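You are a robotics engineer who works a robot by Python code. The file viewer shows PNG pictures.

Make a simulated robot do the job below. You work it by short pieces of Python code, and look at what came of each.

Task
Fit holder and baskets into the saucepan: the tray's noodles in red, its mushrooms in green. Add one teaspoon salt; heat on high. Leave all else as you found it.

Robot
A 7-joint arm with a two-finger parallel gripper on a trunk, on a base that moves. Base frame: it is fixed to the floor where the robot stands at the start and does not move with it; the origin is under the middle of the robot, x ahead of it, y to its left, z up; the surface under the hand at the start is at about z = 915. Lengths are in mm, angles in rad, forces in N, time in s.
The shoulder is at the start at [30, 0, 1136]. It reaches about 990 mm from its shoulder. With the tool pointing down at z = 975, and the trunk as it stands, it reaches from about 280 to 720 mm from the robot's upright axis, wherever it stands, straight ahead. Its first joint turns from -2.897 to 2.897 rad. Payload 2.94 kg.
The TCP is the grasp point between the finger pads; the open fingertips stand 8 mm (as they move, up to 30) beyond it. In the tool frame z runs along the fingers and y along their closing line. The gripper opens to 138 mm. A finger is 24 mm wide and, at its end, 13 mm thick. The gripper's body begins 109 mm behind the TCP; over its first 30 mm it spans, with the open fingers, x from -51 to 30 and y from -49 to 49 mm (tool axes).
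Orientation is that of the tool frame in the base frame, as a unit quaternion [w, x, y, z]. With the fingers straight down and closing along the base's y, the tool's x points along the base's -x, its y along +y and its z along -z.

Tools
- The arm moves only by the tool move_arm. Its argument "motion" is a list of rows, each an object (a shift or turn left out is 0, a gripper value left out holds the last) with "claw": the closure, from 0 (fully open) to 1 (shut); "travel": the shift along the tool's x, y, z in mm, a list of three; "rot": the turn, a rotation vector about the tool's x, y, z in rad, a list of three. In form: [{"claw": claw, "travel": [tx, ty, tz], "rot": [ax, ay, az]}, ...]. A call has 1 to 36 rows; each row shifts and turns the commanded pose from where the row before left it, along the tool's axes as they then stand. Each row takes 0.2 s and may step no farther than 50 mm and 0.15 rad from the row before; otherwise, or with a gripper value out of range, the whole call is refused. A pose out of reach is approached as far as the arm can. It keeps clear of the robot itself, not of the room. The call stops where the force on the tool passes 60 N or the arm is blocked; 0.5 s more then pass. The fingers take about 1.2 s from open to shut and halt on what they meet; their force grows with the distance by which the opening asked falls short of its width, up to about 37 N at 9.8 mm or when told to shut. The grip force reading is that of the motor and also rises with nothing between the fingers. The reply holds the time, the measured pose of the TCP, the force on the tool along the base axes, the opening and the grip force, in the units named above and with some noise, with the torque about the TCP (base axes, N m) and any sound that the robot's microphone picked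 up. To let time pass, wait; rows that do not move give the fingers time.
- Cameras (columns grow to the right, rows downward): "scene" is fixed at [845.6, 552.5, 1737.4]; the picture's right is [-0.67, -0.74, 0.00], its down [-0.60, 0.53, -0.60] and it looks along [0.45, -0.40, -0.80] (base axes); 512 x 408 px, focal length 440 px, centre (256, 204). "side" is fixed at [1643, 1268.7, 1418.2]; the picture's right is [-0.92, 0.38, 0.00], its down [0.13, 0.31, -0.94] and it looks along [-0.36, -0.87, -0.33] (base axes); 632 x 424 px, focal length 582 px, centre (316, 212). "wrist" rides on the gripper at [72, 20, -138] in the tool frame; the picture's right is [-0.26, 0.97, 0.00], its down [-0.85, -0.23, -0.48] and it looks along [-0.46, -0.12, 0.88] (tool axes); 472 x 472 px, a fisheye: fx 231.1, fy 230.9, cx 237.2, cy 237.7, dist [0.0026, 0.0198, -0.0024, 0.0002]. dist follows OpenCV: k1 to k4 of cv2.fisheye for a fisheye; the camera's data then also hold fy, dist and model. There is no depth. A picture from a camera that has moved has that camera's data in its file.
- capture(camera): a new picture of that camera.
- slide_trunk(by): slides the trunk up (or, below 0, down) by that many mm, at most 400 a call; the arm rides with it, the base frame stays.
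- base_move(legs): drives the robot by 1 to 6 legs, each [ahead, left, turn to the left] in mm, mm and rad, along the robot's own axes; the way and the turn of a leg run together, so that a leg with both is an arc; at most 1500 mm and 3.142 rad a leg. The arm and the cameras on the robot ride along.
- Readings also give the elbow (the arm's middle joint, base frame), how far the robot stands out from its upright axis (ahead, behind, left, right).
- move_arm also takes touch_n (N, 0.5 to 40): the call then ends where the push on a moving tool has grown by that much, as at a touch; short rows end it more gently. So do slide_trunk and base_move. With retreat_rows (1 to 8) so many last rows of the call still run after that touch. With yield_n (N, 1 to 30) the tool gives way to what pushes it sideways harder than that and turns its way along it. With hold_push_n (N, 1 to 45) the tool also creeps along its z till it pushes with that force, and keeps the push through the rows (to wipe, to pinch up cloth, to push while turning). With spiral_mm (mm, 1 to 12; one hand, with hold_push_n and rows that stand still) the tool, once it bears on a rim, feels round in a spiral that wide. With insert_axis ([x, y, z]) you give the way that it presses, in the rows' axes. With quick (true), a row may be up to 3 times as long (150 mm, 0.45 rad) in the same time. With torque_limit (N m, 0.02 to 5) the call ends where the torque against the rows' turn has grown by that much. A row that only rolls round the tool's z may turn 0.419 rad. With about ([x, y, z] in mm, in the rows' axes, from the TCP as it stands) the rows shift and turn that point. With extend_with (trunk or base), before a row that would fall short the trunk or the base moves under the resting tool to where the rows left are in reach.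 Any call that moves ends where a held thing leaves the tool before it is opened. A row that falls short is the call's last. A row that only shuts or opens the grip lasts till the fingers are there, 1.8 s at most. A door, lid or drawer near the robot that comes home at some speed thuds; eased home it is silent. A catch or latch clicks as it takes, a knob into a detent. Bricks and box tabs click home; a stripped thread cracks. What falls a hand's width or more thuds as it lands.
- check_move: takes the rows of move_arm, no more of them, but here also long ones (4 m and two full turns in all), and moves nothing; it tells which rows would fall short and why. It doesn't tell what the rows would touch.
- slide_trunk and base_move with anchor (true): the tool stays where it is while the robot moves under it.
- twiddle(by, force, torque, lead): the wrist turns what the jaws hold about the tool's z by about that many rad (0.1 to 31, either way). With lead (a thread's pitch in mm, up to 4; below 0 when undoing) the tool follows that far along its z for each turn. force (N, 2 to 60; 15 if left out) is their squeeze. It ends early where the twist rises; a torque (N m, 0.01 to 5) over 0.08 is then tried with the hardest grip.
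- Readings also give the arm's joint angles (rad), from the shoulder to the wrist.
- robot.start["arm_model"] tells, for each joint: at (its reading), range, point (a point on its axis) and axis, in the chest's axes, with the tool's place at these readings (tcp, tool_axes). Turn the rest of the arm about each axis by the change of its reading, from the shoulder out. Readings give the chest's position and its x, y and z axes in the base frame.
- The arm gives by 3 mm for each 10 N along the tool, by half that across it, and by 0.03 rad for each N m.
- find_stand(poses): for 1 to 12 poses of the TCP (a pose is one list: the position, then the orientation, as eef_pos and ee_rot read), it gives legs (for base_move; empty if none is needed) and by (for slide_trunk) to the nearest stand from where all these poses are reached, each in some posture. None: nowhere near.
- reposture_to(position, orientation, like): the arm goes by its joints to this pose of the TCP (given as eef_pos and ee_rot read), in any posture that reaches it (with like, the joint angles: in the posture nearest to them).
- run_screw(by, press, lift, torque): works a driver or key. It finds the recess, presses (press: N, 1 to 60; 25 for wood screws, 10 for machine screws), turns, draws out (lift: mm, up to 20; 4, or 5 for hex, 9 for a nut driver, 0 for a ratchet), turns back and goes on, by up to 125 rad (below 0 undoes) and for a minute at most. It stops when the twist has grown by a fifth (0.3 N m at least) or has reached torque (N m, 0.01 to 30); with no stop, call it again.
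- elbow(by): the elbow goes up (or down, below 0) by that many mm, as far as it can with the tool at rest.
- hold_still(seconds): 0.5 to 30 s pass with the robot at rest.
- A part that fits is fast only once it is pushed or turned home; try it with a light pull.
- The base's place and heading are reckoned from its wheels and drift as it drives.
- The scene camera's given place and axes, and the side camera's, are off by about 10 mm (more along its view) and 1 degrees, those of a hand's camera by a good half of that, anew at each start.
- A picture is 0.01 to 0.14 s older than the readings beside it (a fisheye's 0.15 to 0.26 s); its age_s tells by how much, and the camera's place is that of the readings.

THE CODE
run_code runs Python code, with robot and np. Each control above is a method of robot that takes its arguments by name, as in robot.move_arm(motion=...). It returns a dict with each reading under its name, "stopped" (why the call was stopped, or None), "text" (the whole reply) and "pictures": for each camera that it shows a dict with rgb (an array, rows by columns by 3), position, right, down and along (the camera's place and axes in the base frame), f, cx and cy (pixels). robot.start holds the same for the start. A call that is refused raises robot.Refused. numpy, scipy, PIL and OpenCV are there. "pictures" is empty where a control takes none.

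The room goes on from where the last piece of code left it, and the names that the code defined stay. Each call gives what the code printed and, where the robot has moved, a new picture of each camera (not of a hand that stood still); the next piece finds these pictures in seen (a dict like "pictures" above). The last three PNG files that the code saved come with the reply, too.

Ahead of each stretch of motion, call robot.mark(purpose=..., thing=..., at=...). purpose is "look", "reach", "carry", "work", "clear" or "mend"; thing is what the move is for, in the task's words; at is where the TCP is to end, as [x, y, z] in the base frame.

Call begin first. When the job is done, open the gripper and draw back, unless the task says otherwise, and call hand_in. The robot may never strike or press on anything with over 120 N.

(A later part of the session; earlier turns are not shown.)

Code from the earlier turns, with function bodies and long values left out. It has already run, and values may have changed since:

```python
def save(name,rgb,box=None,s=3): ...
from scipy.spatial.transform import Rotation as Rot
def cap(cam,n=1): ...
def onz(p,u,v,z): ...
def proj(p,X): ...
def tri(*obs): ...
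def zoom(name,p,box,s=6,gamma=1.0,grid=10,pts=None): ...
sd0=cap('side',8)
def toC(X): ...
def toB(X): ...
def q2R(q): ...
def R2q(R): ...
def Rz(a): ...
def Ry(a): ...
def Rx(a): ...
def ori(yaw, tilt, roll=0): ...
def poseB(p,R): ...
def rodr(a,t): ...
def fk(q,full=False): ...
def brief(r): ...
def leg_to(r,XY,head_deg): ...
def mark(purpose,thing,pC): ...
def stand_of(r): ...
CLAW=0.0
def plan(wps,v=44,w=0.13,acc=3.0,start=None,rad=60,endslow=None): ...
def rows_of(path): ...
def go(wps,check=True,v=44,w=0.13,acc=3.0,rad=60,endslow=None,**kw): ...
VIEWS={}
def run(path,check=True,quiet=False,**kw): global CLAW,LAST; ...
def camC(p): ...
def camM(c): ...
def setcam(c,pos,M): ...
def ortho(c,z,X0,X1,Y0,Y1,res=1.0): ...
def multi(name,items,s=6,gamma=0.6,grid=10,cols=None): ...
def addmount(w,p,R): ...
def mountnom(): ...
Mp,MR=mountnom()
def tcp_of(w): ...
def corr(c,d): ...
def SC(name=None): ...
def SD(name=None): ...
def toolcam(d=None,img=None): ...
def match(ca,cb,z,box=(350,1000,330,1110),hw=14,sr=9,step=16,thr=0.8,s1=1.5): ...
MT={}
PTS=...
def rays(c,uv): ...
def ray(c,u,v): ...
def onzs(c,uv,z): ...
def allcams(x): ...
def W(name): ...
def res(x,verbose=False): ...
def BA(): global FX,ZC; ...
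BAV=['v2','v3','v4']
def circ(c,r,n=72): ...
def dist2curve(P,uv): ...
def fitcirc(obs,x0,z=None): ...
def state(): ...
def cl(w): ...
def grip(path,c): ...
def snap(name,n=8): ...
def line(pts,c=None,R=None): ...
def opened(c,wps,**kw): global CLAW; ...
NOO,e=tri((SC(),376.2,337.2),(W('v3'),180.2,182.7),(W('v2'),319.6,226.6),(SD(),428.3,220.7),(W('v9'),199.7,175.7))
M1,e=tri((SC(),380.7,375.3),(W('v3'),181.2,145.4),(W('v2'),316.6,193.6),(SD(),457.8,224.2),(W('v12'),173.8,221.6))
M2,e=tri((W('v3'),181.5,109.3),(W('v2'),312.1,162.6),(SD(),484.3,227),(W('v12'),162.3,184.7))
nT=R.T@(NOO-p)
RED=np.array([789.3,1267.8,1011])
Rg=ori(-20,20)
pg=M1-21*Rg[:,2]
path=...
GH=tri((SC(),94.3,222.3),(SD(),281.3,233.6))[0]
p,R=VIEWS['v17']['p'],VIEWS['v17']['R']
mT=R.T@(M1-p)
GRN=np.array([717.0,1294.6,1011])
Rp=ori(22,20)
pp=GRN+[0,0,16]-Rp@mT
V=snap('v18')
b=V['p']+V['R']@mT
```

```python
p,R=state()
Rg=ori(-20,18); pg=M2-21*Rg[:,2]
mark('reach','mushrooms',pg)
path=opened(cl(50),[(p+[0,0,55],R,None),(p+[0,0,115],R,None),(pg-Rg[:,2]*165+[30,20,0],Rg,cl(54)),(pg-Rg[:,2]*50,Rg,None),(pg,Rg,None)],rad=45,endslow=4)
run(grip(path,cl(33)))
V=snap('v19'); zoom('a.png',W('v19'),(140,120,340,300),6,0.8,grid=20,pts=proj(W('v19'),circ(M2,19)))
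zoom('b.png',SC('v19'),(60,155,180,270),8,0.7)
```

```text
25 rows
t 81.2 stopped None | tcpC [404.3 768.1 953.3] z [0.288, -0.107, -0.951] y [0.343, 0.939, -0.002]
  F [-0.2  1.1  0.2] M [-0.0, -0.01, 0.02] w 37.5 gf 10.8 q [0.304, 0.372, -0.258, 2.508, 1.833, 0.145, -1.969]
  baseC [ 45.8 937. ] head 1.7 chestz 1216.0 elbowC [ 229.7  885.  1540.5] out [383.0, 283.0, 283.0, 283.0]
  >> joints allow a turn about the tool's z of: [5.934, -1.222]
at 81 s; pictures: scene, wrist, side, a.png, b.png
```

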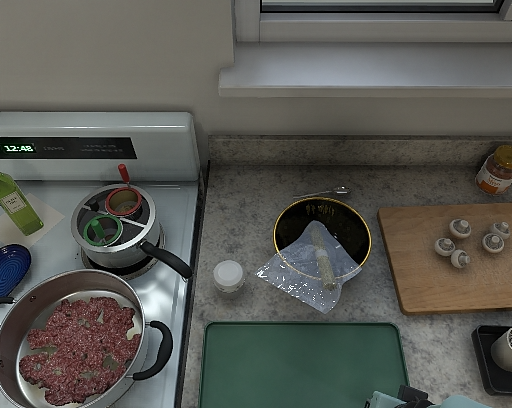

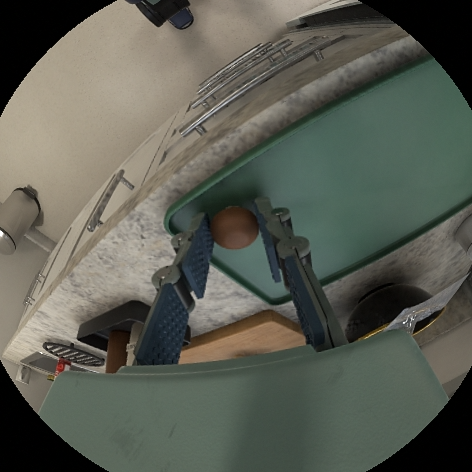

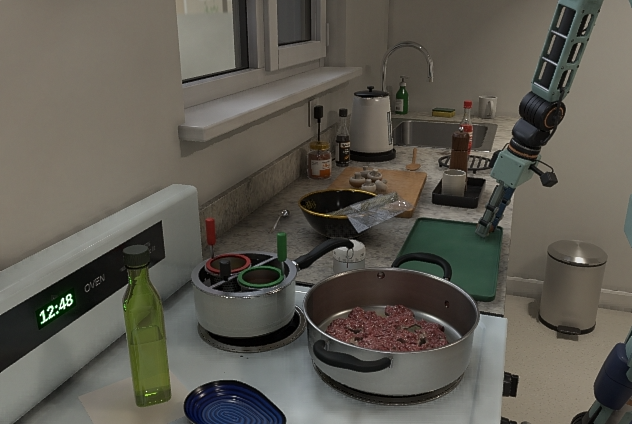

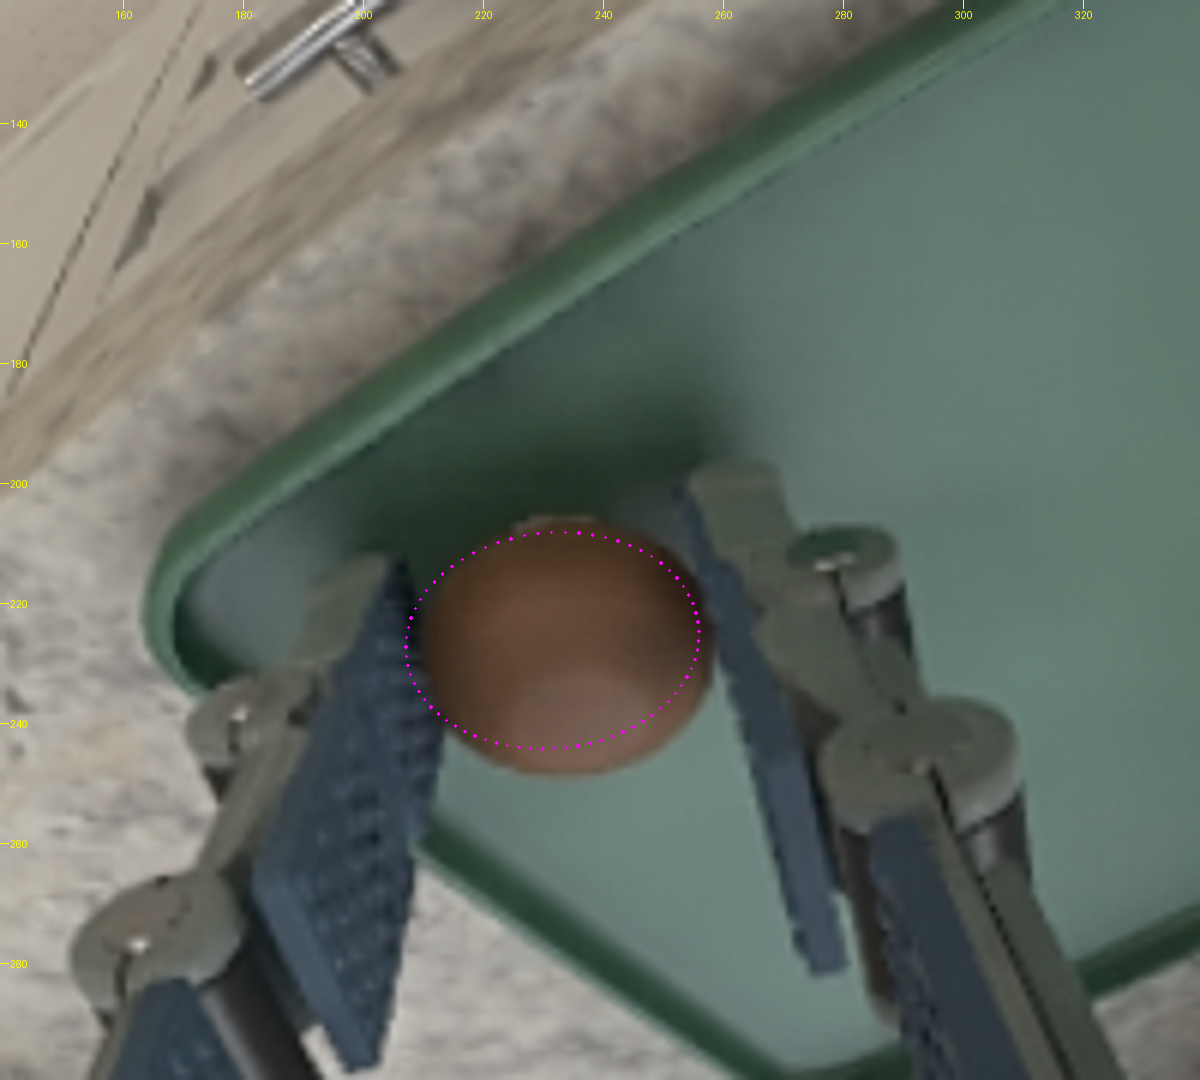

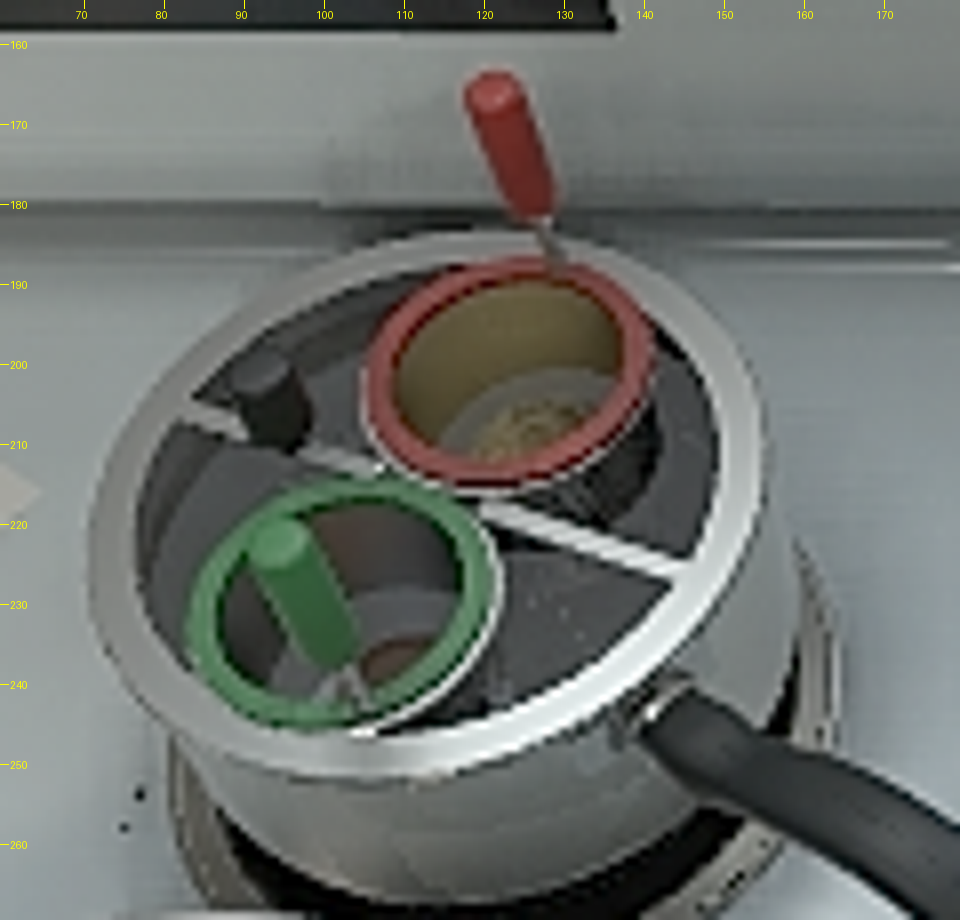

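```python
p,R=VIEWS['v19']['p'],VIEWS['v19']['R']
mT=R.T@(M2-p); print(mT); mT[1]=0
Rp=ori(22,20); pp=GRN+[0,0,19]-Rp@mT; print(pp)
mark('carry','mushrooms',pp)
go([(p+[10,5,175],R,None),(pp+[1,0,115],Rp,None),(pp+[1,0,50],Rp,None),(pp,Rp,None)],rad=50,endslow=5)
V=snap('v20'); b=V['p']+V['R']@mT; print(b)
zoom('a.png',W('v20'),(140,120,340,320),4,0.8,grid=20,pts=np.vstack([proj(W('v20'),circ(b,19)),proj(W('v20'),circ(GRN,30))]))
multi('b.png',[(W('v8'),(75,195,135,245)),(W('v13'),(0,160,50,210))],12,0.7)
zoom('c.png',SC('v19'),(265,175,385,290),10,0.7)
```

```text
[-2.2 -1.5 18.5]
[ 709.3 1291.5 1046.6]
24 rows
t 86.6 stopped None | tcpC [ 709.2 1292.1 1049.4] z [0.319, 0.124, -0.939] y [-0.372, 0.928, -0.004]
  F [-0.6  0.2  0.4] M [-0.01, -0.01, 0.0] w 37.5 gf 11.1 q [-0.588, 0.888, -0.171, 1.11, 0.108, 0.806, 0.087]
  baseC [ 45.8 937. ] head 1.7 chestz 1215.8 elbowC [ 324.4 1109.4 1418. ] out [704.0, 283.0, 375.0, 283.0]
  >> joints allow a turn about the tool's z of: [3.316, -3.491]
[ 717.4 1294.3 1033.2]
at 87 s; pictures: scene, wrist, side, a.png, b.png, c.png
```

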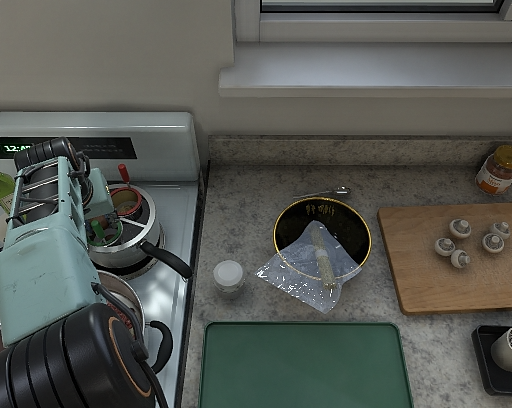

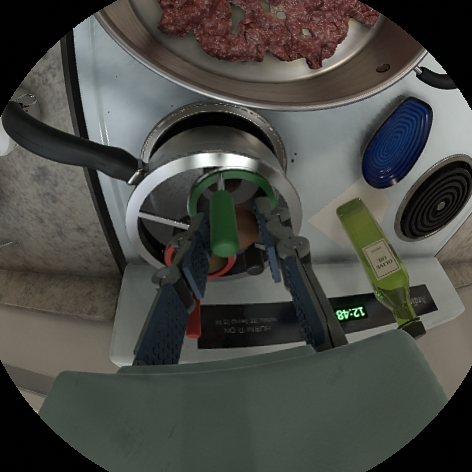

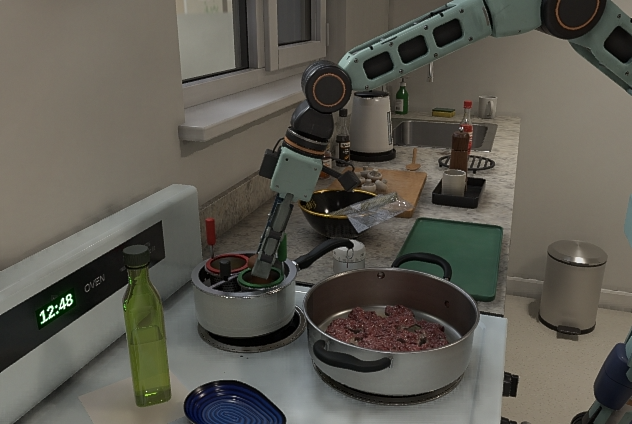

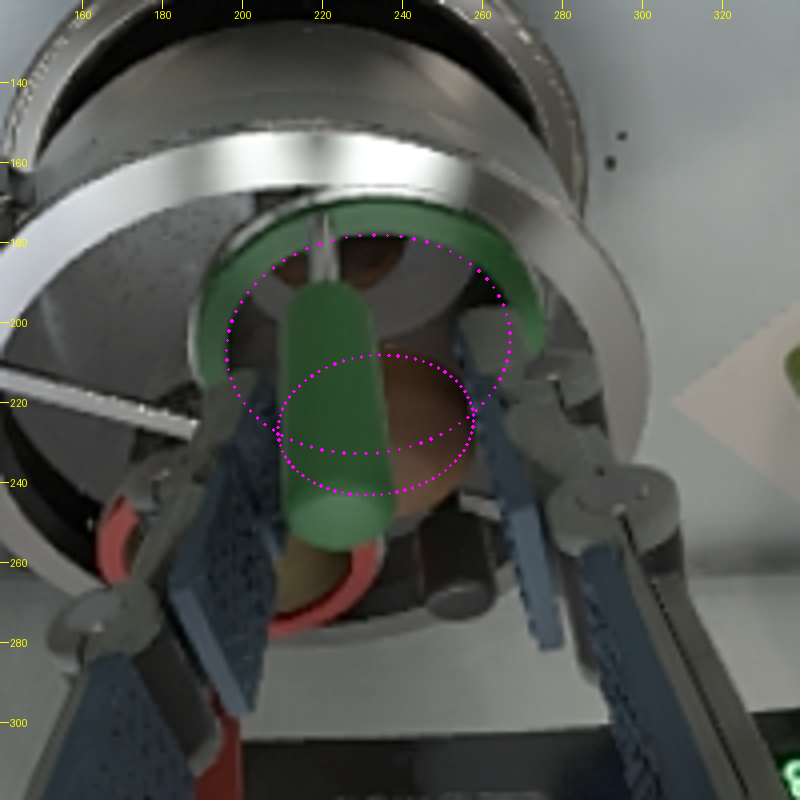

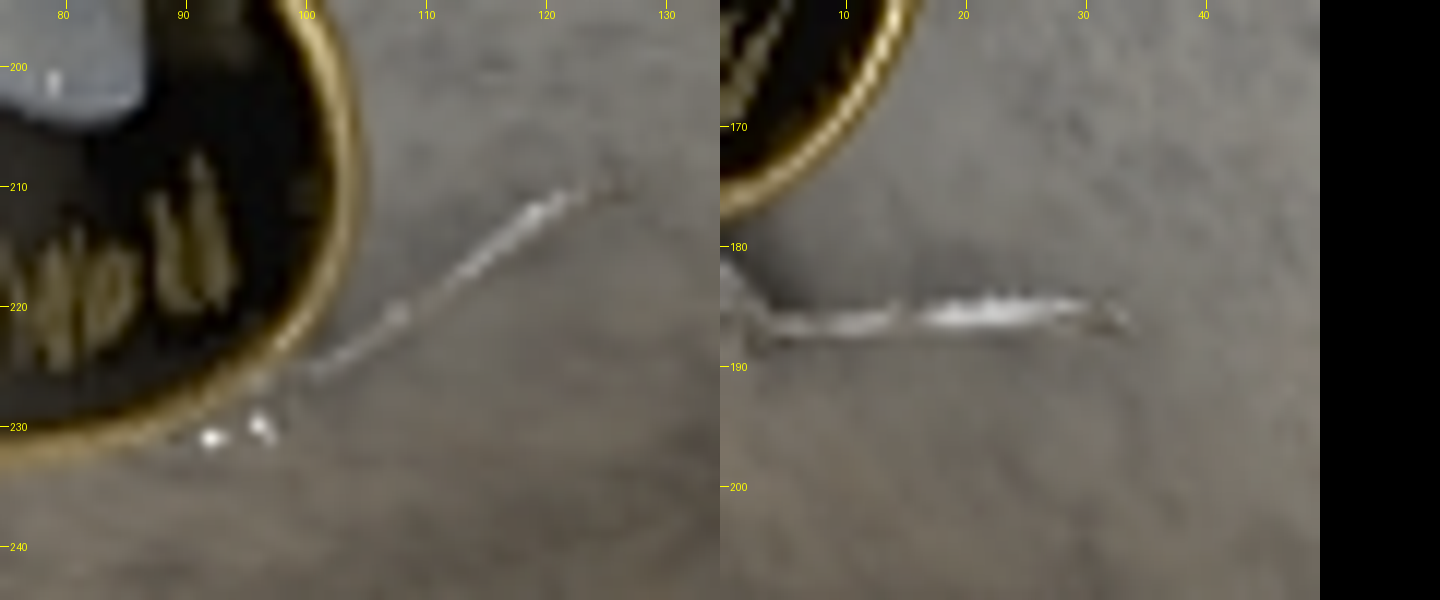

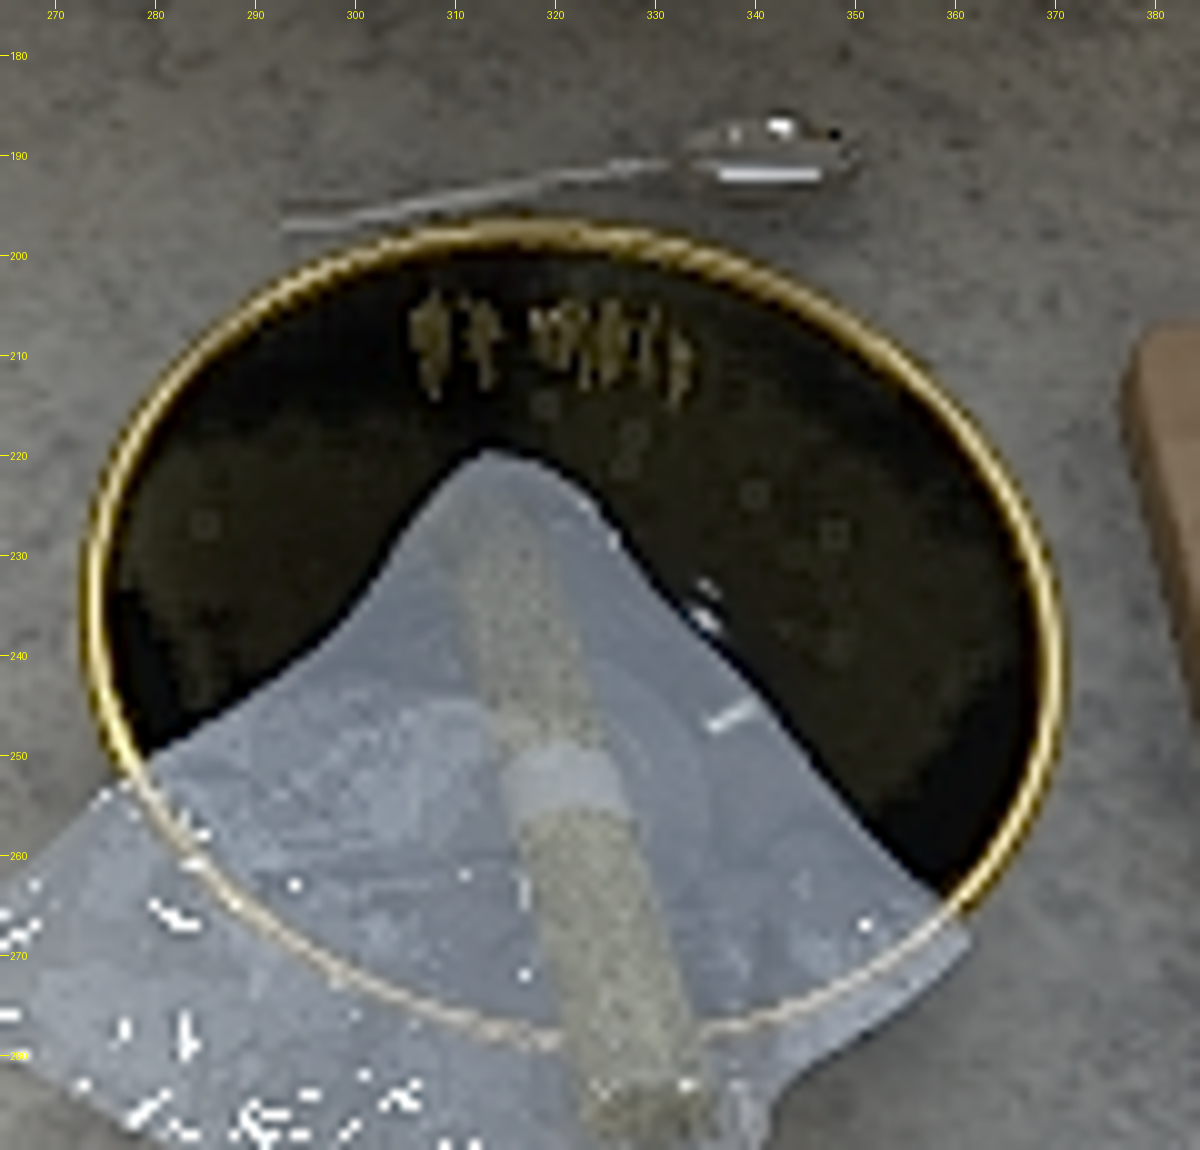

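```python
Mp_old,MR_old=Mp,MR
print(mountnom()[0],Rot.from_matrix(MR.T@mountnom()[1]).as_rotvec()*1000)
for k in ['v8','v9','v10','v11','v12','v13','v14']:
    m=match(SC(),W(k),915,box=(350,1010,330,1130),step=12,thr=0.75); 
    if len(m):
        d=m[:,6:]-np.median(m[:,6:],0); m=m[np.linalg.norm(d,axis=1)<3]
    print(k,len(m),m[:,4:].mean(0) if len(m) else '')
    if len(m)>8: MT['sc',k]=m; BAV.append(k)
PTS['pTR'].update({'v8':(313,235.7),'v10':(185.5,205)}); PTS['pBR'].update({'v8':(301,206),'v10':(183.5,165.7),'v11':(186.7,218.6)})
PTS['rtop2']={'sc':(121.5,166.5),'sd':(209.4,219),'v13':(181.5,262)}
PTS['knob2']={'sc':(92.5,201.3),'sd':(224.3,261.5),'v11':(322,173)}
PTS['hbar']={'sc':(144.5,226.2),'sd':(274.5,256.7),'v11':(231.2,53),'v13':(166.3,168.5)}
for o in PTS.values():
    for k in list(o):
        if k not in BAV+['sc','sd']: del o[k]
PSIG=(0.7,2.0)
BA()
```

```text
[  72.2   19.7 -137.8] [-1.5  0.4  0.8]
v8 222 [ 796.6 1019.2   -4.3   -3.8]
v9 222 [698.9 891.9  -1.1   2. ]
v10 38 [ 880.4 1059.4   -1.9   -3.8]
v11 31 [ 879.3 1065.8   -1.7   -3.9]
v12 114 [556.1 742.1   1.1  -1.1]
v13 211 [ 822.1 1026.3   -1.4   -3.1]
v14 202 [ 822.4 1026.    -0.7   -4.5]
sc v2 70 0.05 | sc v3 96 0.06 | sc v4 16 0.08 | v2 v3 131 0.04 | v3 v4 14 0.04 | sc v8 222 0.04 | sc v9 222 0.06 | sc v10 38 0.04 | sc v11 31 0.07 | sc v12 114 0.06 | sc v13 211 0.03 | sc v14 202 0.03 | 
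 knob [ 478.9 1028.5  962.5] 0.9
 gtop [ 397.3  846.6 1063. ] 0.6
 rtop [ 520.3  827.  1062.9] 0.6
 hc [479.9 988.6 930. ] 0.2
 bar- [479.7 915.2 932. ] 0.3
 bar+ [ 477.8 1061.8  930.9] 0.3
 grim [430.2 844.7 992.7] 0.4
 rrim [519.3 861.1 992.4] 0.2
 pTR [ 914.1 1263.9 1069.6] 1.0
 pBR [ 915.  1263.7 1000.8] 0.6
 clock [ 909.  1517.2 1035.9] 0.2
 rtop2 [ 821.5 1260.1 1080.7] 0.3
 knob2 [ 765.6 1317.2 1038. ] 0.6
 hbar [ 728.6 1212.3 1007.3] 0.5
fing [[0.2, 0.5], [-0.2, -0.2], [-0.4, -0.1], [-0.1, 0.1], [-0.0, 0.0], [0.2, -0.1], [0.3, 0.0], [-0.3, -0.3], [0.5, 0.2]] [915.5  12.    7.5  21.8  28.9   1.2]
{'w': array([ 2.3,  2.6, -2.8,  3.8,  4.3,  7.2]), 'sc': array([ -4.2,   8.9,  -8.1,  -9.1, -13. , -16.9]), 'sd': array([ 26.9,   1.8,  -9.7, -12.4, -14.7,  -0.9])}
{'v2': array([ 1.8,  0.2,  0.2,  0.3,  0.7, -1.1]), 'v3': array([-0.3,  0.2, -1.2,  1.7, -2.7, -0.7]), 'v4': array([-0.4,  0. ,  0.1,  1.2, -3.1,  0.9]), 'v8': array([ 0.6,  0.1,  0.4, -1.8,  3.3,  1.8]), 'v9': array([-0.8, -0.3,  0.5, -2.9, -0.6, -0.7]), 'v10': array([ 0.3, -0.1, -0.3,  1.1,  0.7,  0.2]), 'v11': array([-0.2, -0.1,  0. ,  0.4,  0.9,  0.9]), 'v12': array([ 0. , -0.6, -0.3, -0.3,  0.5, -0.3]), 'v13': array([-0.3,  0.2,  0. ,  0.1, -0.7,  0.1]), 'v14': array([ 0. ,  0.1,  0.1,  0.2,  0.9, -0.4])}
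cost 79.99807129278645 sig [0.3 0.8 0.8 1.2 1.1 1.  1.4 1.4 1.1 1.4 1.5 1.1 6.2 6.4 4.2 5.8 5.5 3.6 1.1 0.2 1.6 2.  2.1 0.5]
at 87 s; pictures: none, as the robot has not moved
```

```python
BOWL,e=fitcirc([(SC(),[(316,196.3),(272.5,234),(371.3,241),(290,203.3),(355,210.5),(362,264),(315,279.3),(280,256.5)]),(SD(),[(298.3,202.5),(340,188.8),(335,218.5)]),(W('v8'),[(105,210),(78,233),(100,222.5)]),(W('v3'),[(180,273),(229,304),(275,272)])],[740,845,990,97]); print('bowl',BOWL,e)
print('handle end',tri((SC(),292.3,196),(SD(),270,232.3),(W('v8'),126,210),(W('v13'),33,185.7)))
print('neck',tri((SC(),332.5,190.6),(SD(),280.7,215),(W('v8'),99,226.3),(W('v13'),3.5,186.5)))
print('bowl c',tri((SC(),342,190.3),(SD(),284,212.3)))
for z in (916,922,928,934): print(z,'end',onz(SC(),292.3,196,z),'neck',onz(SC(),332.5,190.6,z),'tip',onz(SC(),350.5,190,z),'far',onz(SC(),342,185.8,z),'near',onz(SC(),342,194.3,z))
print('sill',tri((SC(),220,86.5),(SD(),205,128),(W('v8'),222,333)),tri((SC(),220,96),(SD(),205,141),(W('v8'),222,324)))
print('backsplash',onz(SC(),300,165.5,915.3),tri((SC(),208,139),(W('v8'),231,241)))
print('pan handle end',tri((SC(),188,274),(SD(),350,245),(W('v8'),152,85)))
print('timer',tri((SC(),228,271),(SD(),348,243),(W('v8'),113,117)))
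print('mill',tri((SD(),461,128),(W('v2'),134,307),(W('v9'),109.5,339)))
print('soba end',tri((SC(),329,284),(SD(),394,194),(W('v3'),231,242)))
multi('a.png',[(W('v2'),(165,220,225,280)),(W('v3'),(20,148,80,208)),(W('v12'),(25,238,85,298)),(W('v9'),(92,230,152,290)),(SD('v19'),(425,160,485,220)),(W('v15'),(42,282,102,342))],8,0.7,cols=3)
```

```text
bowl [722.1 859.9 994.4  97.7] 0.81
handle end (array([878. , 906.5, 917.6]), [2.3, 2.4, 2.9, 0.4])
neck (array([891.6, 813.2, 924.6]), [0.9, 1.3, 2.6, 1.5])
bowl c (array([892.9, 791.2, 923.6]), [1.4, 1.4])
916 end [881.  908.1 916. ] neck [899.2 812.1 916. ] tip [902. 769. 916.] far [914.4 788.1 916. ] near [888.6 790.5 916. ]
922 end [876.4 908.6 922. ] neck [894.5 813.3 922. ] tip [897.2 770.6 922. ] far [909.5 789.5 922. ] near [883.9 791.9 922. ]
928 end [871.8 909.2 928. ] neck [889.7 814.5 928. ] tip [892.4 772.1 928. ] far [904.7 790.9 928. ] near [879.2 793.3 928. ]
934 end [867.2 909.7 934. ] neck [885.  815.7 934. ] tip [887.7 773.7 934. ] far [899.8 792.3 934. ] near [874.6 794.7 934. ]
sill (array([ 934.7, 1070.8, 1190.9]), [6.5, 4.3, 8.8]) (array([ 934.6, 1073. , 1170. ]), [7.7, 7.8, 12.5])
backsplash [977.7 886.3 915.3] (array([ 983.7, 1109.7,  998.3]), [1.3, 1.3])
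pan handle end (array([ 625.4, 1113.8, 1004.7]), [1.0, 2.1, 1.5])
timer (array([ 650. , 1042.2,  976.1]), [1.2, 1.3, 2.4])
mill (array([ 514.1,  448.1, 1097.4]), [4.9, 1.6, 3.9])
soba end (array([ 601.5,  854.7, 1018.7]), [3.4, 3.6, 5.9])
at 87 s; pictures: a.png
```

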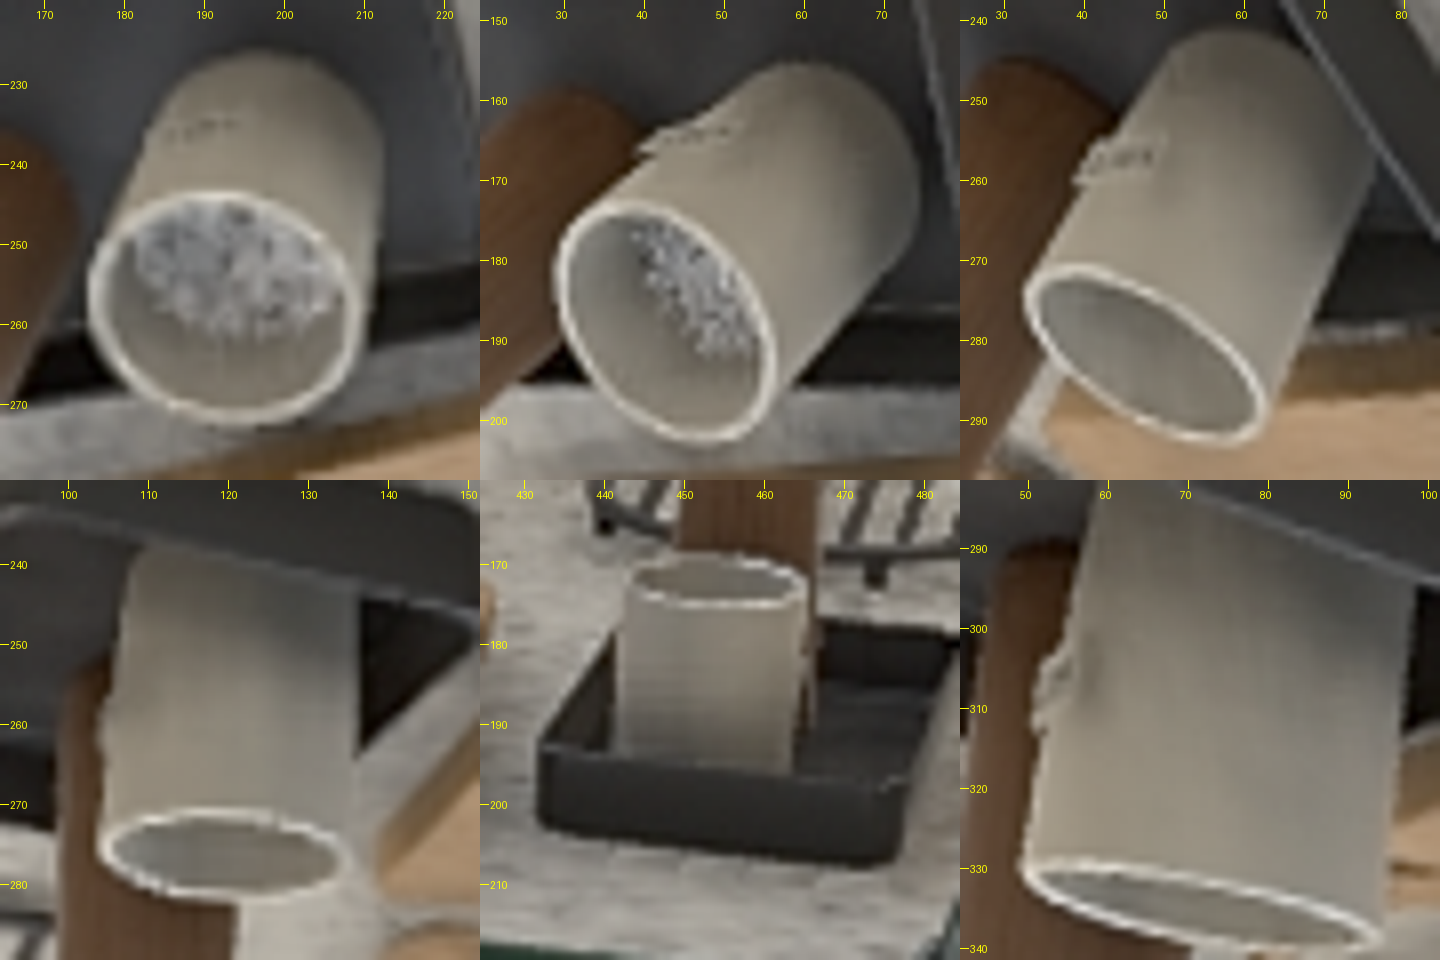

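```python
CUP,e=fitcirc([(W('v2'),[(176.2,257),(190,243.7),(209,258),(194,271.7)]),(W('v3'),[(29.8,182),(37,173),(55.7,193),(47,202.3),(49,179.5)]),(W('v12'),[(33,276),(39,271),(62.3,288),(56,292.3),(52,275.3)]),(W('v9'),[(104.3,276),(120,271),(135,277),(120,281.8)]),(SD(),[(443,172),(465,173),(454,175)])],[510,540,1005,28]); print(CUP,e)
for d in (20,25,30,35):
    print(d,[np.linalg.norm((onz(W('v2'),*uv,CUP[2]-d)-CUP[:3])[:2]).round(1) for uv in [(181.5,251),(186,259),(196,262),(204,260)]],[np.linalg.norm((onz(W('v3'),*uv,CUP[2]-d)-CUP[:3])[:2]).round(1) for uv in [(38.5,177),(42,185),(48,191.5)]])
print('mill axis',onz(W('v2'),160,246,935), tri((SD(),460,133),(W('v9'),110,328),(W('v2'),138,300)))
print('edge',[onz(W('v12'),*uv,915.3) for uv in [(160,135),(240,123),(320,119.5)]])
print('handle ends',tri((W('v12'),157,119.5),(W('v19'),182,134),(W('v3'),181,69)),tri((W('v12'),387,77),(W('v3'),373,80),(W('v2'),415,93),(W('v4'),348,69)))
```

```text
[514.6 525.8 993.3  29. ] 0.45
20 [np.float64(23.3), np.float64(22.2), np.float64(21.2), np.float64(23.6)] [np.float64(22.6), np.float64(18.7), np.float64(21.4)]
25 [np.float64(24.5), np.float64(25.4), np.float64(24.5), np.float64(25.5)] [np.float64(26.1), np.float64(24.3), np.float64(26.3)]
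30 [np.float64(26.2), np.float64(28.7), np.float64(27.9), np.float64(27.7)] [np.float64(30.2), np.float64(29.9), np.float64(31.4)]
35 [np.float64(28.1), np.float64(32.1), np.float64(31.3), np.float64(30.2)] [np.float64(34.7), np.float64(35.5), np.float64(36.8)]
mill axis [505.2 448.1 935. ] (array([ 516.4,  446.2, 1078.9]), [0.7, 2.0, 1.8])
edge [array([355.3, 771.1, 915.3]), array([354.4, 865.8, 915.3]), array([353.6, 963.1, 915.3])]
handle ends (array([355.2, 743. , 814.5]), [0.6, 1.6, 1.0]) (array([ 293.4, 1181.5,  744.1]), [2.6, 1.5, 0.8, 1.2])
at 87 s; pictures: none, as the robot has not moved
```

```python
tc=toolcam()
def onx(u,v,x):
    o,d=ray(tc,u,v); return o+d*(x-o[0])/d[0]
for n,uv in [('R tip in',(238,202)),('R tip out',(254,201)),('R j1 c',(260,216)),('R j1 out',(271.5,217)),('R j2 c',(269,249)),('R j2 out',(285.5,251)),('R link out',(315,305)),('R link out2',(341,344)),('L tip out',(205,214)),('L j1 out',(185.5,239)),('L j2 out',(170,277)),('L link out',(141,352))]:
    print(n,onx(*uv,12.5))
def toolgrid(V,c):
    P=[[0,y,z] for y in range(-60,61,20) for z in range(-280,41,20)]
    return proj(c,V['p']+np.array(P)@V['R'].T)
zoom('a.png',sd0,(460,0,540,115),10,0.7)
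zoom('b.png',SD('v11'),(190,40,350,240),6,0.7,pts=toolgrid(VIEWS['v11'],SD()))
V=VIEWS['v8'];P=[[x,0,z] for x in range(-60,101,20) for z in range(-280,41,20)]
zoom('c.png',SD('v8'),(275,0,445,190),6,0.7,pts=proj(SD(),V['p']+np.array(P)@V['R'].T))
```

```text
R tip in [12.5  7.7 30.4]
R tip out [12.5 20.1 23.3]
R j1 c [12.5 21.7 -7. ]
R j1 out [ 12.5  28.4 -12.7]
R j2 c [ 12.5  22.2 -47.8]
R j2 out [ 12.5  29.3 -52.9]
R link out [ 12.5  32.9 -89.1]
R link out2 [  12.5   36.2 -106.4]
L tip out [ 12.5 -18.8  23. ]
L j1 out [ 12.5 -27.6 -13.1]
L j2 out [ 12.5 -28.2 -52.7]
L link out [ 12.5 -29.6 -97.5]
at 87 s; pictures: a.png, b.png, c.png
```

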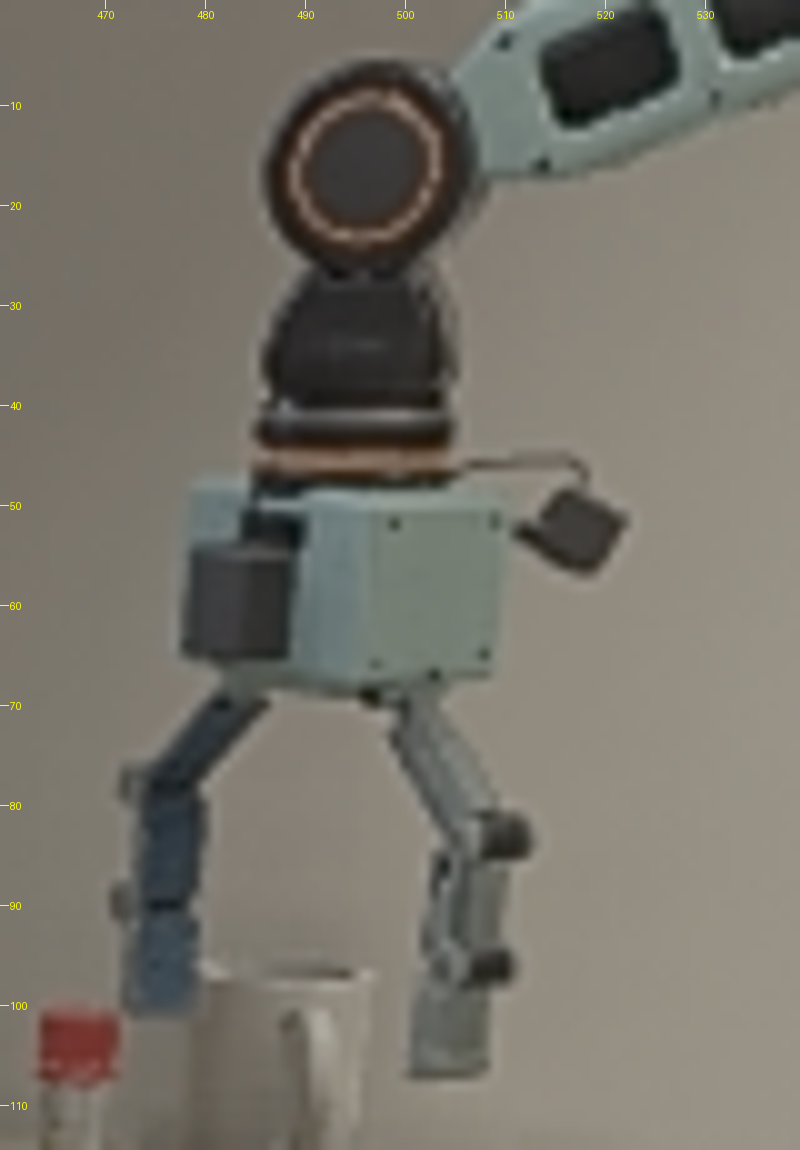

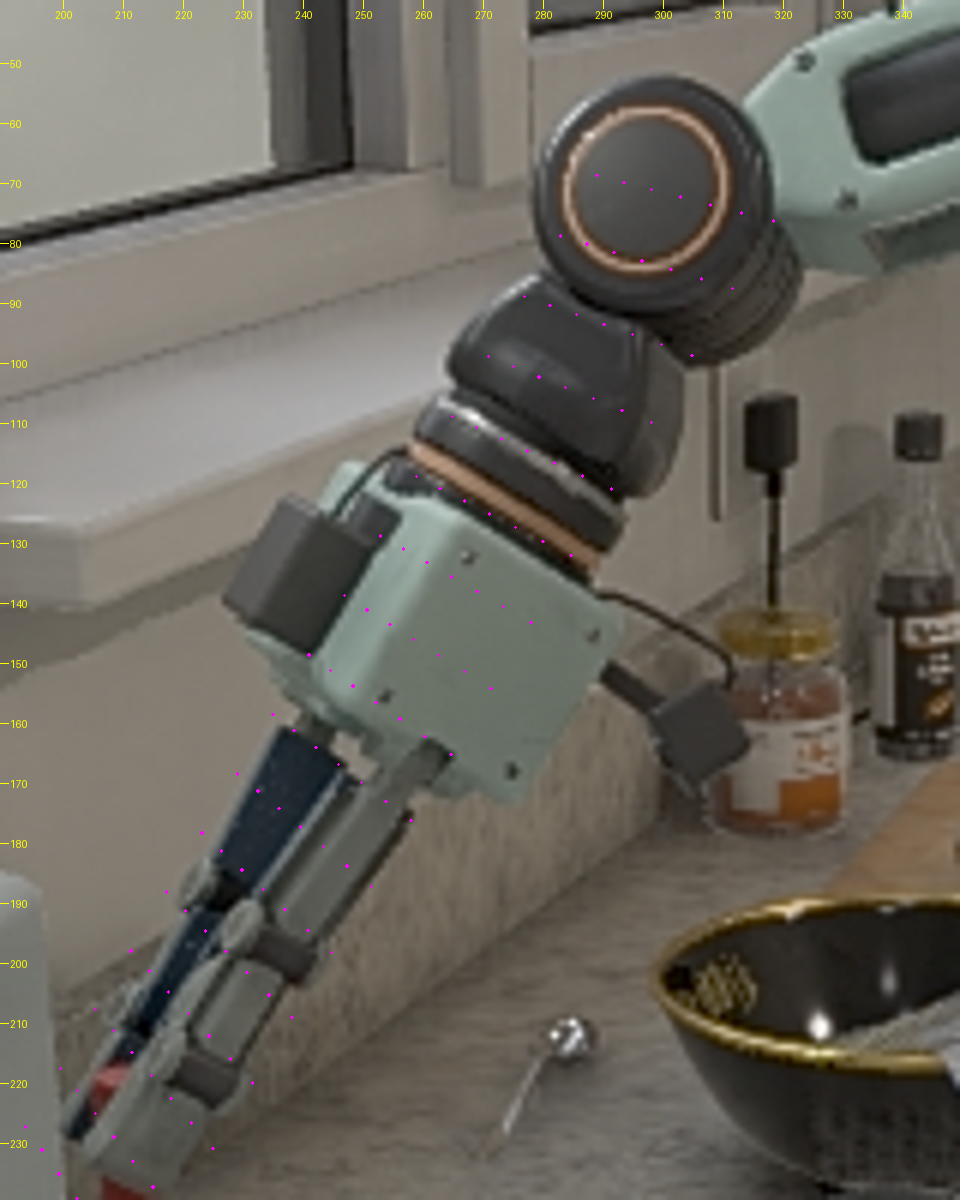

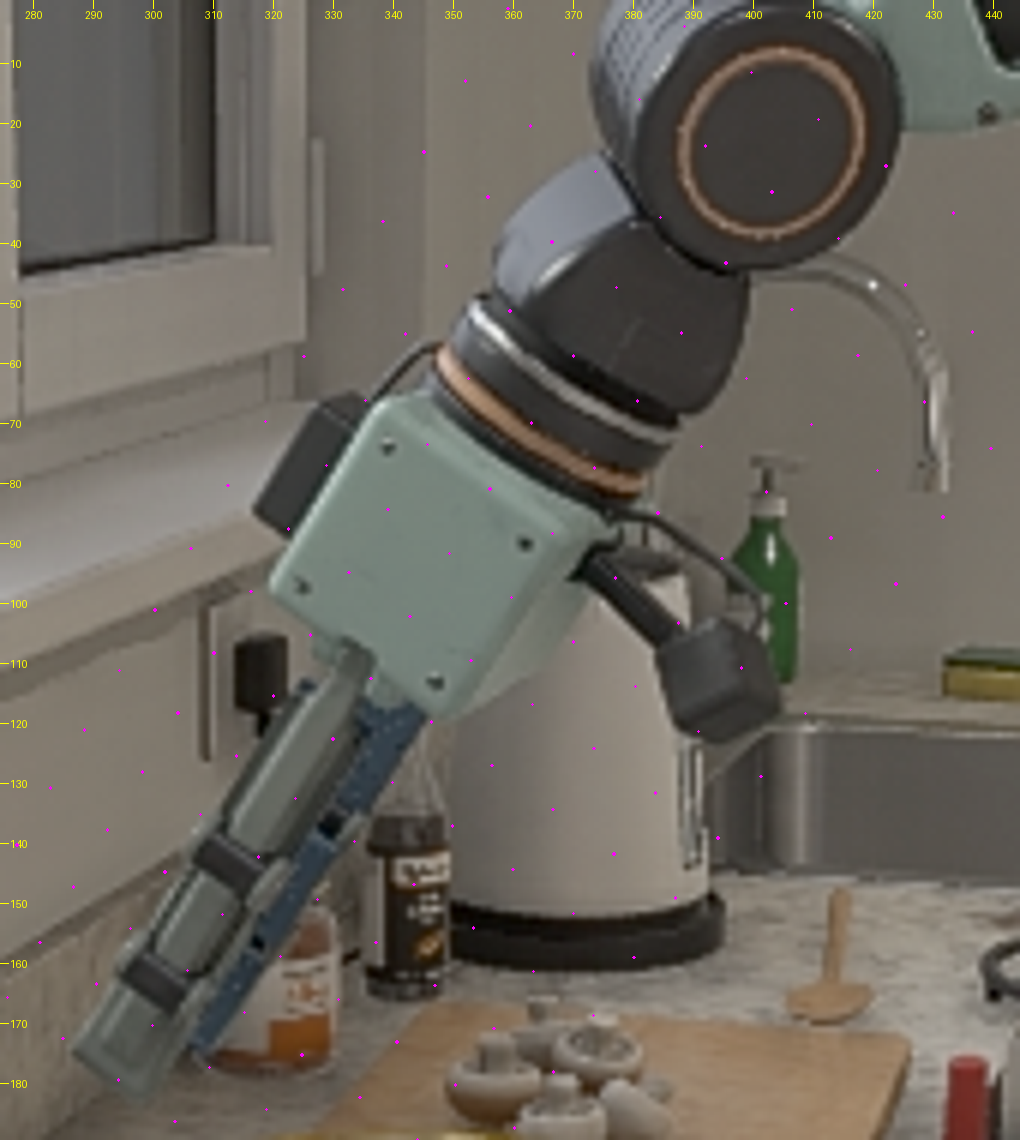

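```python
def hand_pts(w):
    P=[]
    for z,yo in [(z,w/2+np.interp(z,[-10,27],[21,13])) for z in np.linspace(-10,27,5)]+[(z,w/2+21.5) for z in np.linspace(-56,-10,7)]+[(z,np.interp(z,[-110,-56],[35,w/2+21])) for z in np.linspace(-110,-56,9)]:
        for x in (-12.5,0,12.5):
            for s in (-1,1): P.append([x,s*yo,z])
    for z in np.linspace(-109,-178,8):
        for x in (-30,-15,0,15,30):
            for y in np.linspace(-49,49,8): P.append([x,y,z])
        for y in (-20,20): P.append([-51,y,z])
    for x in (58,75,98):
        for y in (2,20,40):
            for z in (-130,-150,-168): P.append([x,y,z])
    for z in np.linspace(-180,-310,8):
        for a in np.linspace(0,2*np.pi,12): r_=38 if z>-235 else 55; P.append([r_*np.cos(a),r_*np.sin(a),z])
    return np.array(P)
def seg_d(P,A,B):
    A=np.array(A,float);B=np.array(B,float);D=B-A;t=np.clip((P-A)@D/(D@D),0,1); return np.linalg.norm(P-A-t[:,None]*D,axis=1)
def bowl_d(P):
    r_=np.linalg.norm(P[:,:2]-BOWL[:2],axis=1); Q=np.c_[r_,P[:,2]]
    prof=[(0,996),(98,996),(96,985),(82,955),(62,930),(42,915)]
    d=np.min([seg_d(Q,a,b) for a,b in zip(prof[:-1],prof[1:])],0)
    ins=(P[:,2]<996)&(r_<np.interp(P[:,2],[915,930,955,985,996],[42,62,82,96,98]))
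    return np.where(ins,-d,d)
E0=np.array([880,908,916.]); SA=np.radians(-83.7); SU=np.array([np.cos(SA),np.sin(SA),0])
HP=hand_pts(24)
for s in (30,45):
  for t in (20,25,30,35,40,45,50):
    out=[]
    for ph in (-40,-50,-60,-70,-84):
        R=ori(ph,t); corner=E0+s*SU; p=corner-R@np.array([12,0,28]); wr=p-272*R[:,2]
        out.append('%d: cl %3.0f d %3.0f'%(ph,bowl_d(p+HP@R.T).min(),np.linalg.norm(wr-[75.8,937.9,1216])))
    print('s',s,'t',t,' | '.join(out))
```

```text
s 30 t 20 -40: cl  19 d 738 | -50: cl  20 d 749 | -60: cl  23 d 762 | -70: cl  27 d 777 | -84: cl  31 d 799
s 30 t 25 -40: cl  14 d 719 | -50: cl  16 d 734 | -60: cl  20 d 751 | -70: cl  27 d 770 | -84: cl  31 d 798
s 30 t 30 -40: cl   8 d 702 | -50: cl  12 d 720 | -60: cl  19 d 741 | -70: cl  26 d 764 | -84: cl  32 d 798
s 30 t 35 -40: cl   3 d 686 | -50: cl   9 d 708 | -60: cl  18 d 732 | -70: cl  27 d 759 | -84: cl  33 d 798
s 30 t 40 -40: cl  -0 d 672 | -50: cl   6 d 697 | -60: cl  16 d 725 | -70: cl  26 d 756 | -84: cl  35 d 800
s 30 t 45 -40: cl  -5 d 660 | -50: cl   4 d 688 | -60: cl  12 d 720 | -70: cl  27 d 754 | -84: cl  37 d 803
s 30 t 50 -40: cl  -8 d 650 | -50: cl  -6 d 681 | -60: cl  12 d 716 | -70: cl  28 d 753 | -84: cl  38 d 807
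s 45 t 20 -40: cl  20 d 739 | -50: cl  20 d 751 | -60: cl  22 d 764 | -70: cl  25 d 778 | -84: cl  31 d 800
s 45 t 25 -40: cl  14 d 721 | -50: cl  15 d 735 | -60: cl  19 d 752 | -70: cl  24 d 771 | -84: cl  31 d 798
s 45 t 30 -40: cl   7 d 703 | -50: cl  10 d 721 | -60: cl  16 d 742 | -70: cl  23 d 764 | -84: cl  31 d 798
s 45 t 35 -40: cl   1 d 687 | -50: cl   6 d 708 | -60: cl  13 d 733 | -70: cl  23 d 759 | -84: cl  31 d 798
s 45 t 40 -40: cl  -2 d 673 | -50: cl   1 d 697 | -60: cl  12 d 725 | -70: cl  23 d 755 | -84: cl  32 d 800
s 45 t 45 -40: cl  -7 d 660 | -50: cl  -2 d 688 | -60: cl   4 d 719 | -70: cl  22 d 753 | -84: cl  34 d 802
s 45 t 50 -40: cl  -9 d 650 | -50: cl  -6 d 680 | -60: cl   4 d 715 | -70: cl  21 d 752 | -84: cl  35 d 805
at 87 s; pictures: none, as the robot has not moved
```

```python
p,R=state(); BX=np.array([45.8,937,0])
def chk(wps):
    path=[(p,R,CLAW)]+[(np.array(a,float),b_,CLAW) for a,b_ in wps]
    return robot.check_move(motion=rows_of(path))['text']
for z in (750,550,400,300):
    wps=[([600,937,1100],ori(0,10)),(BX+[420,0,max(z,450)],ori(0,0))]+[(BX+[r_,0,z],ori(0,0)) for r_ in (330,310,290,270,250,230,210,190,170,150,120)]
    print(z,chk(wps),'\n')
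```

```text
750 would fall short: row 9, 10, 11, 12, 13 (row 9: joint 4 at its end (1 is at the shoulder); short by 5.0 mm and 0.0 rad; no clear posture reaches the last pose from here; it does with the base -100.0 mm ahead and 0.0 to the left; with extend_with the robot looks for a place from which the rows are in reach) 

550 would fall short: row 7, 8, 9, 10, 11, 12, 13 (row 7: the arm would meet the robot's body; short by 4.0 mm and 0.0 rad; no clear posture reaches the last pose from here; it does with the base -141.0 mm ahead and 141.0 to the left; with extend_with the robot looks for a place from which the rows are in reach) 

400 would fall short: row 5, 6, 7, 8, 9, 10, 11, 12, 13 (row 5: the arm would meet the robot's body; short by 13.0 mm and 0.0 rad; no clear posture reaches the last pose from here; it does with the base -200.0 mm ahead and 0.0 to the left; with extend_with the robot looks for a place from which the rows are in reach) 

300 would fall short: row 3, 4, 5, 6, 7, 8, 9, 10, 11, 12, 13 (row 3: joint 2 at its end (1 is at the shoulder); short by 113.0 mm and 0.0 rad; no clear posture reaches the last pose from here; it does with the base -200.0 mm ahead and 0.0 to the left and the trunk moved by -150.0; with extend_with the robot looks for a place from which the rows are in reach)
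at 87 s; pictures: scene, wrist, side
```

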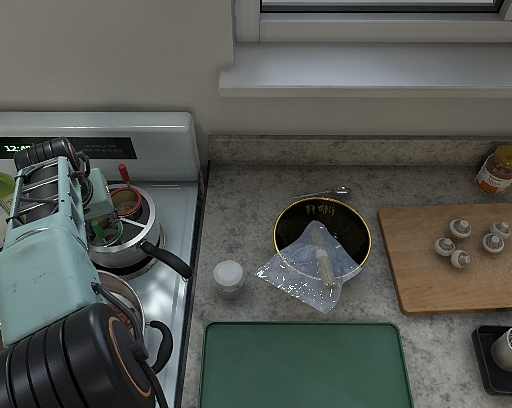

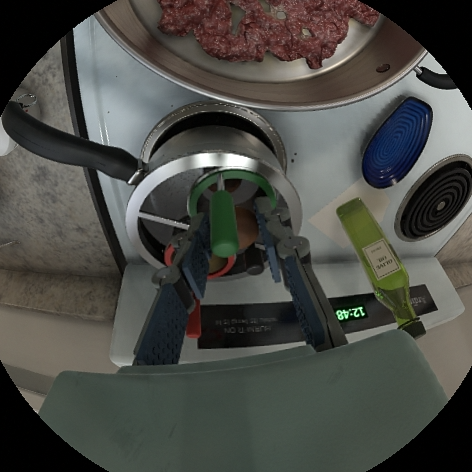

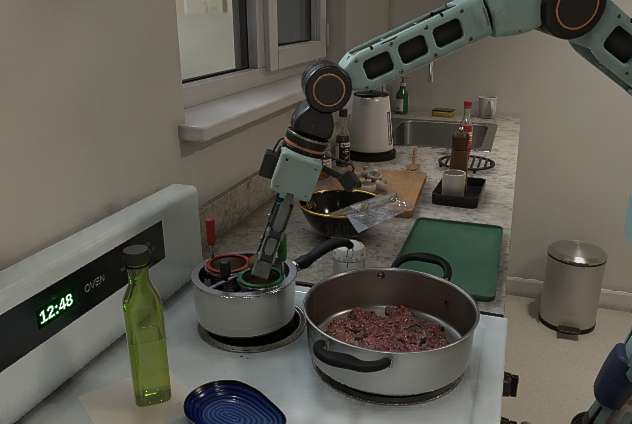

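```python
import re
def short(t):
    m=re.search(r'\(row (\d+): ([^;]*); short by ([\d.]+)',t); return (int(m[1]),m[2][:40],float(m[3])) if m else t
for name,dirn in (('front',0),('left',80)):
  for z in (700,600,550,500,450,400,370):
    rs=list(range(340,99,-20)); d=Rz(dirn)@[1,0,0]
    Ro=Rz(dirn)@ori(0,0,150)
    wps=[([600,937,1100],ori(0,10,80)),(BX+d*520+[0,0,900],Ro),(BX+d*400+[0,0,max(z,480)],Ro)]+[(BX+d*r_+[0,0,z],Ro) for r_ in rs]
    s=short(chk(wps)); print(name,z,s, rs[s[0]-4]+s[2] if isinstance(s,tuple) and s[0]>3 else '')
```

```text
front 700 (13, "the arm would meet the robot's body", 22.0) 182.0
front 600 (11, "the arm would meet the robot's body", 9.0) 209.0
front 550 (10, "the arm would meet the robot's body", 16.0) 236.0
front 500 (10, "the arm would meet the robot's body", 16.0) 236.0
front 450 (6, "the arm would meet the robot's body", 13.0) 313.0
front 400 (6, "the arm would meet the robot's body", 13.0) 313.0
front 370 (4, 'joint 2 at its end (1 is at the shoulder', 29.0) 369.0
left 700 (11, "the arm would meet the robot's body", 19.0) 219.0
left 600 (9, "the arm would meet the robot's body", 13.0) 253.0
left 550 (9, "the arm would meet the robot's body", 11.0) 251.0
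left 500 (9, "the arm would meet the robot's body", 11.0) 251.0
left 450 (6, "the arm would meet the robot's body", 14.0) 314.0
left 400 (4, "the arm would meet the robot's body", 13.0) 353.0
left 370 (4, "the arm would meet the robot's body", 48.0) 388.0
at 87 s; pictures: scene, wrist, side
```

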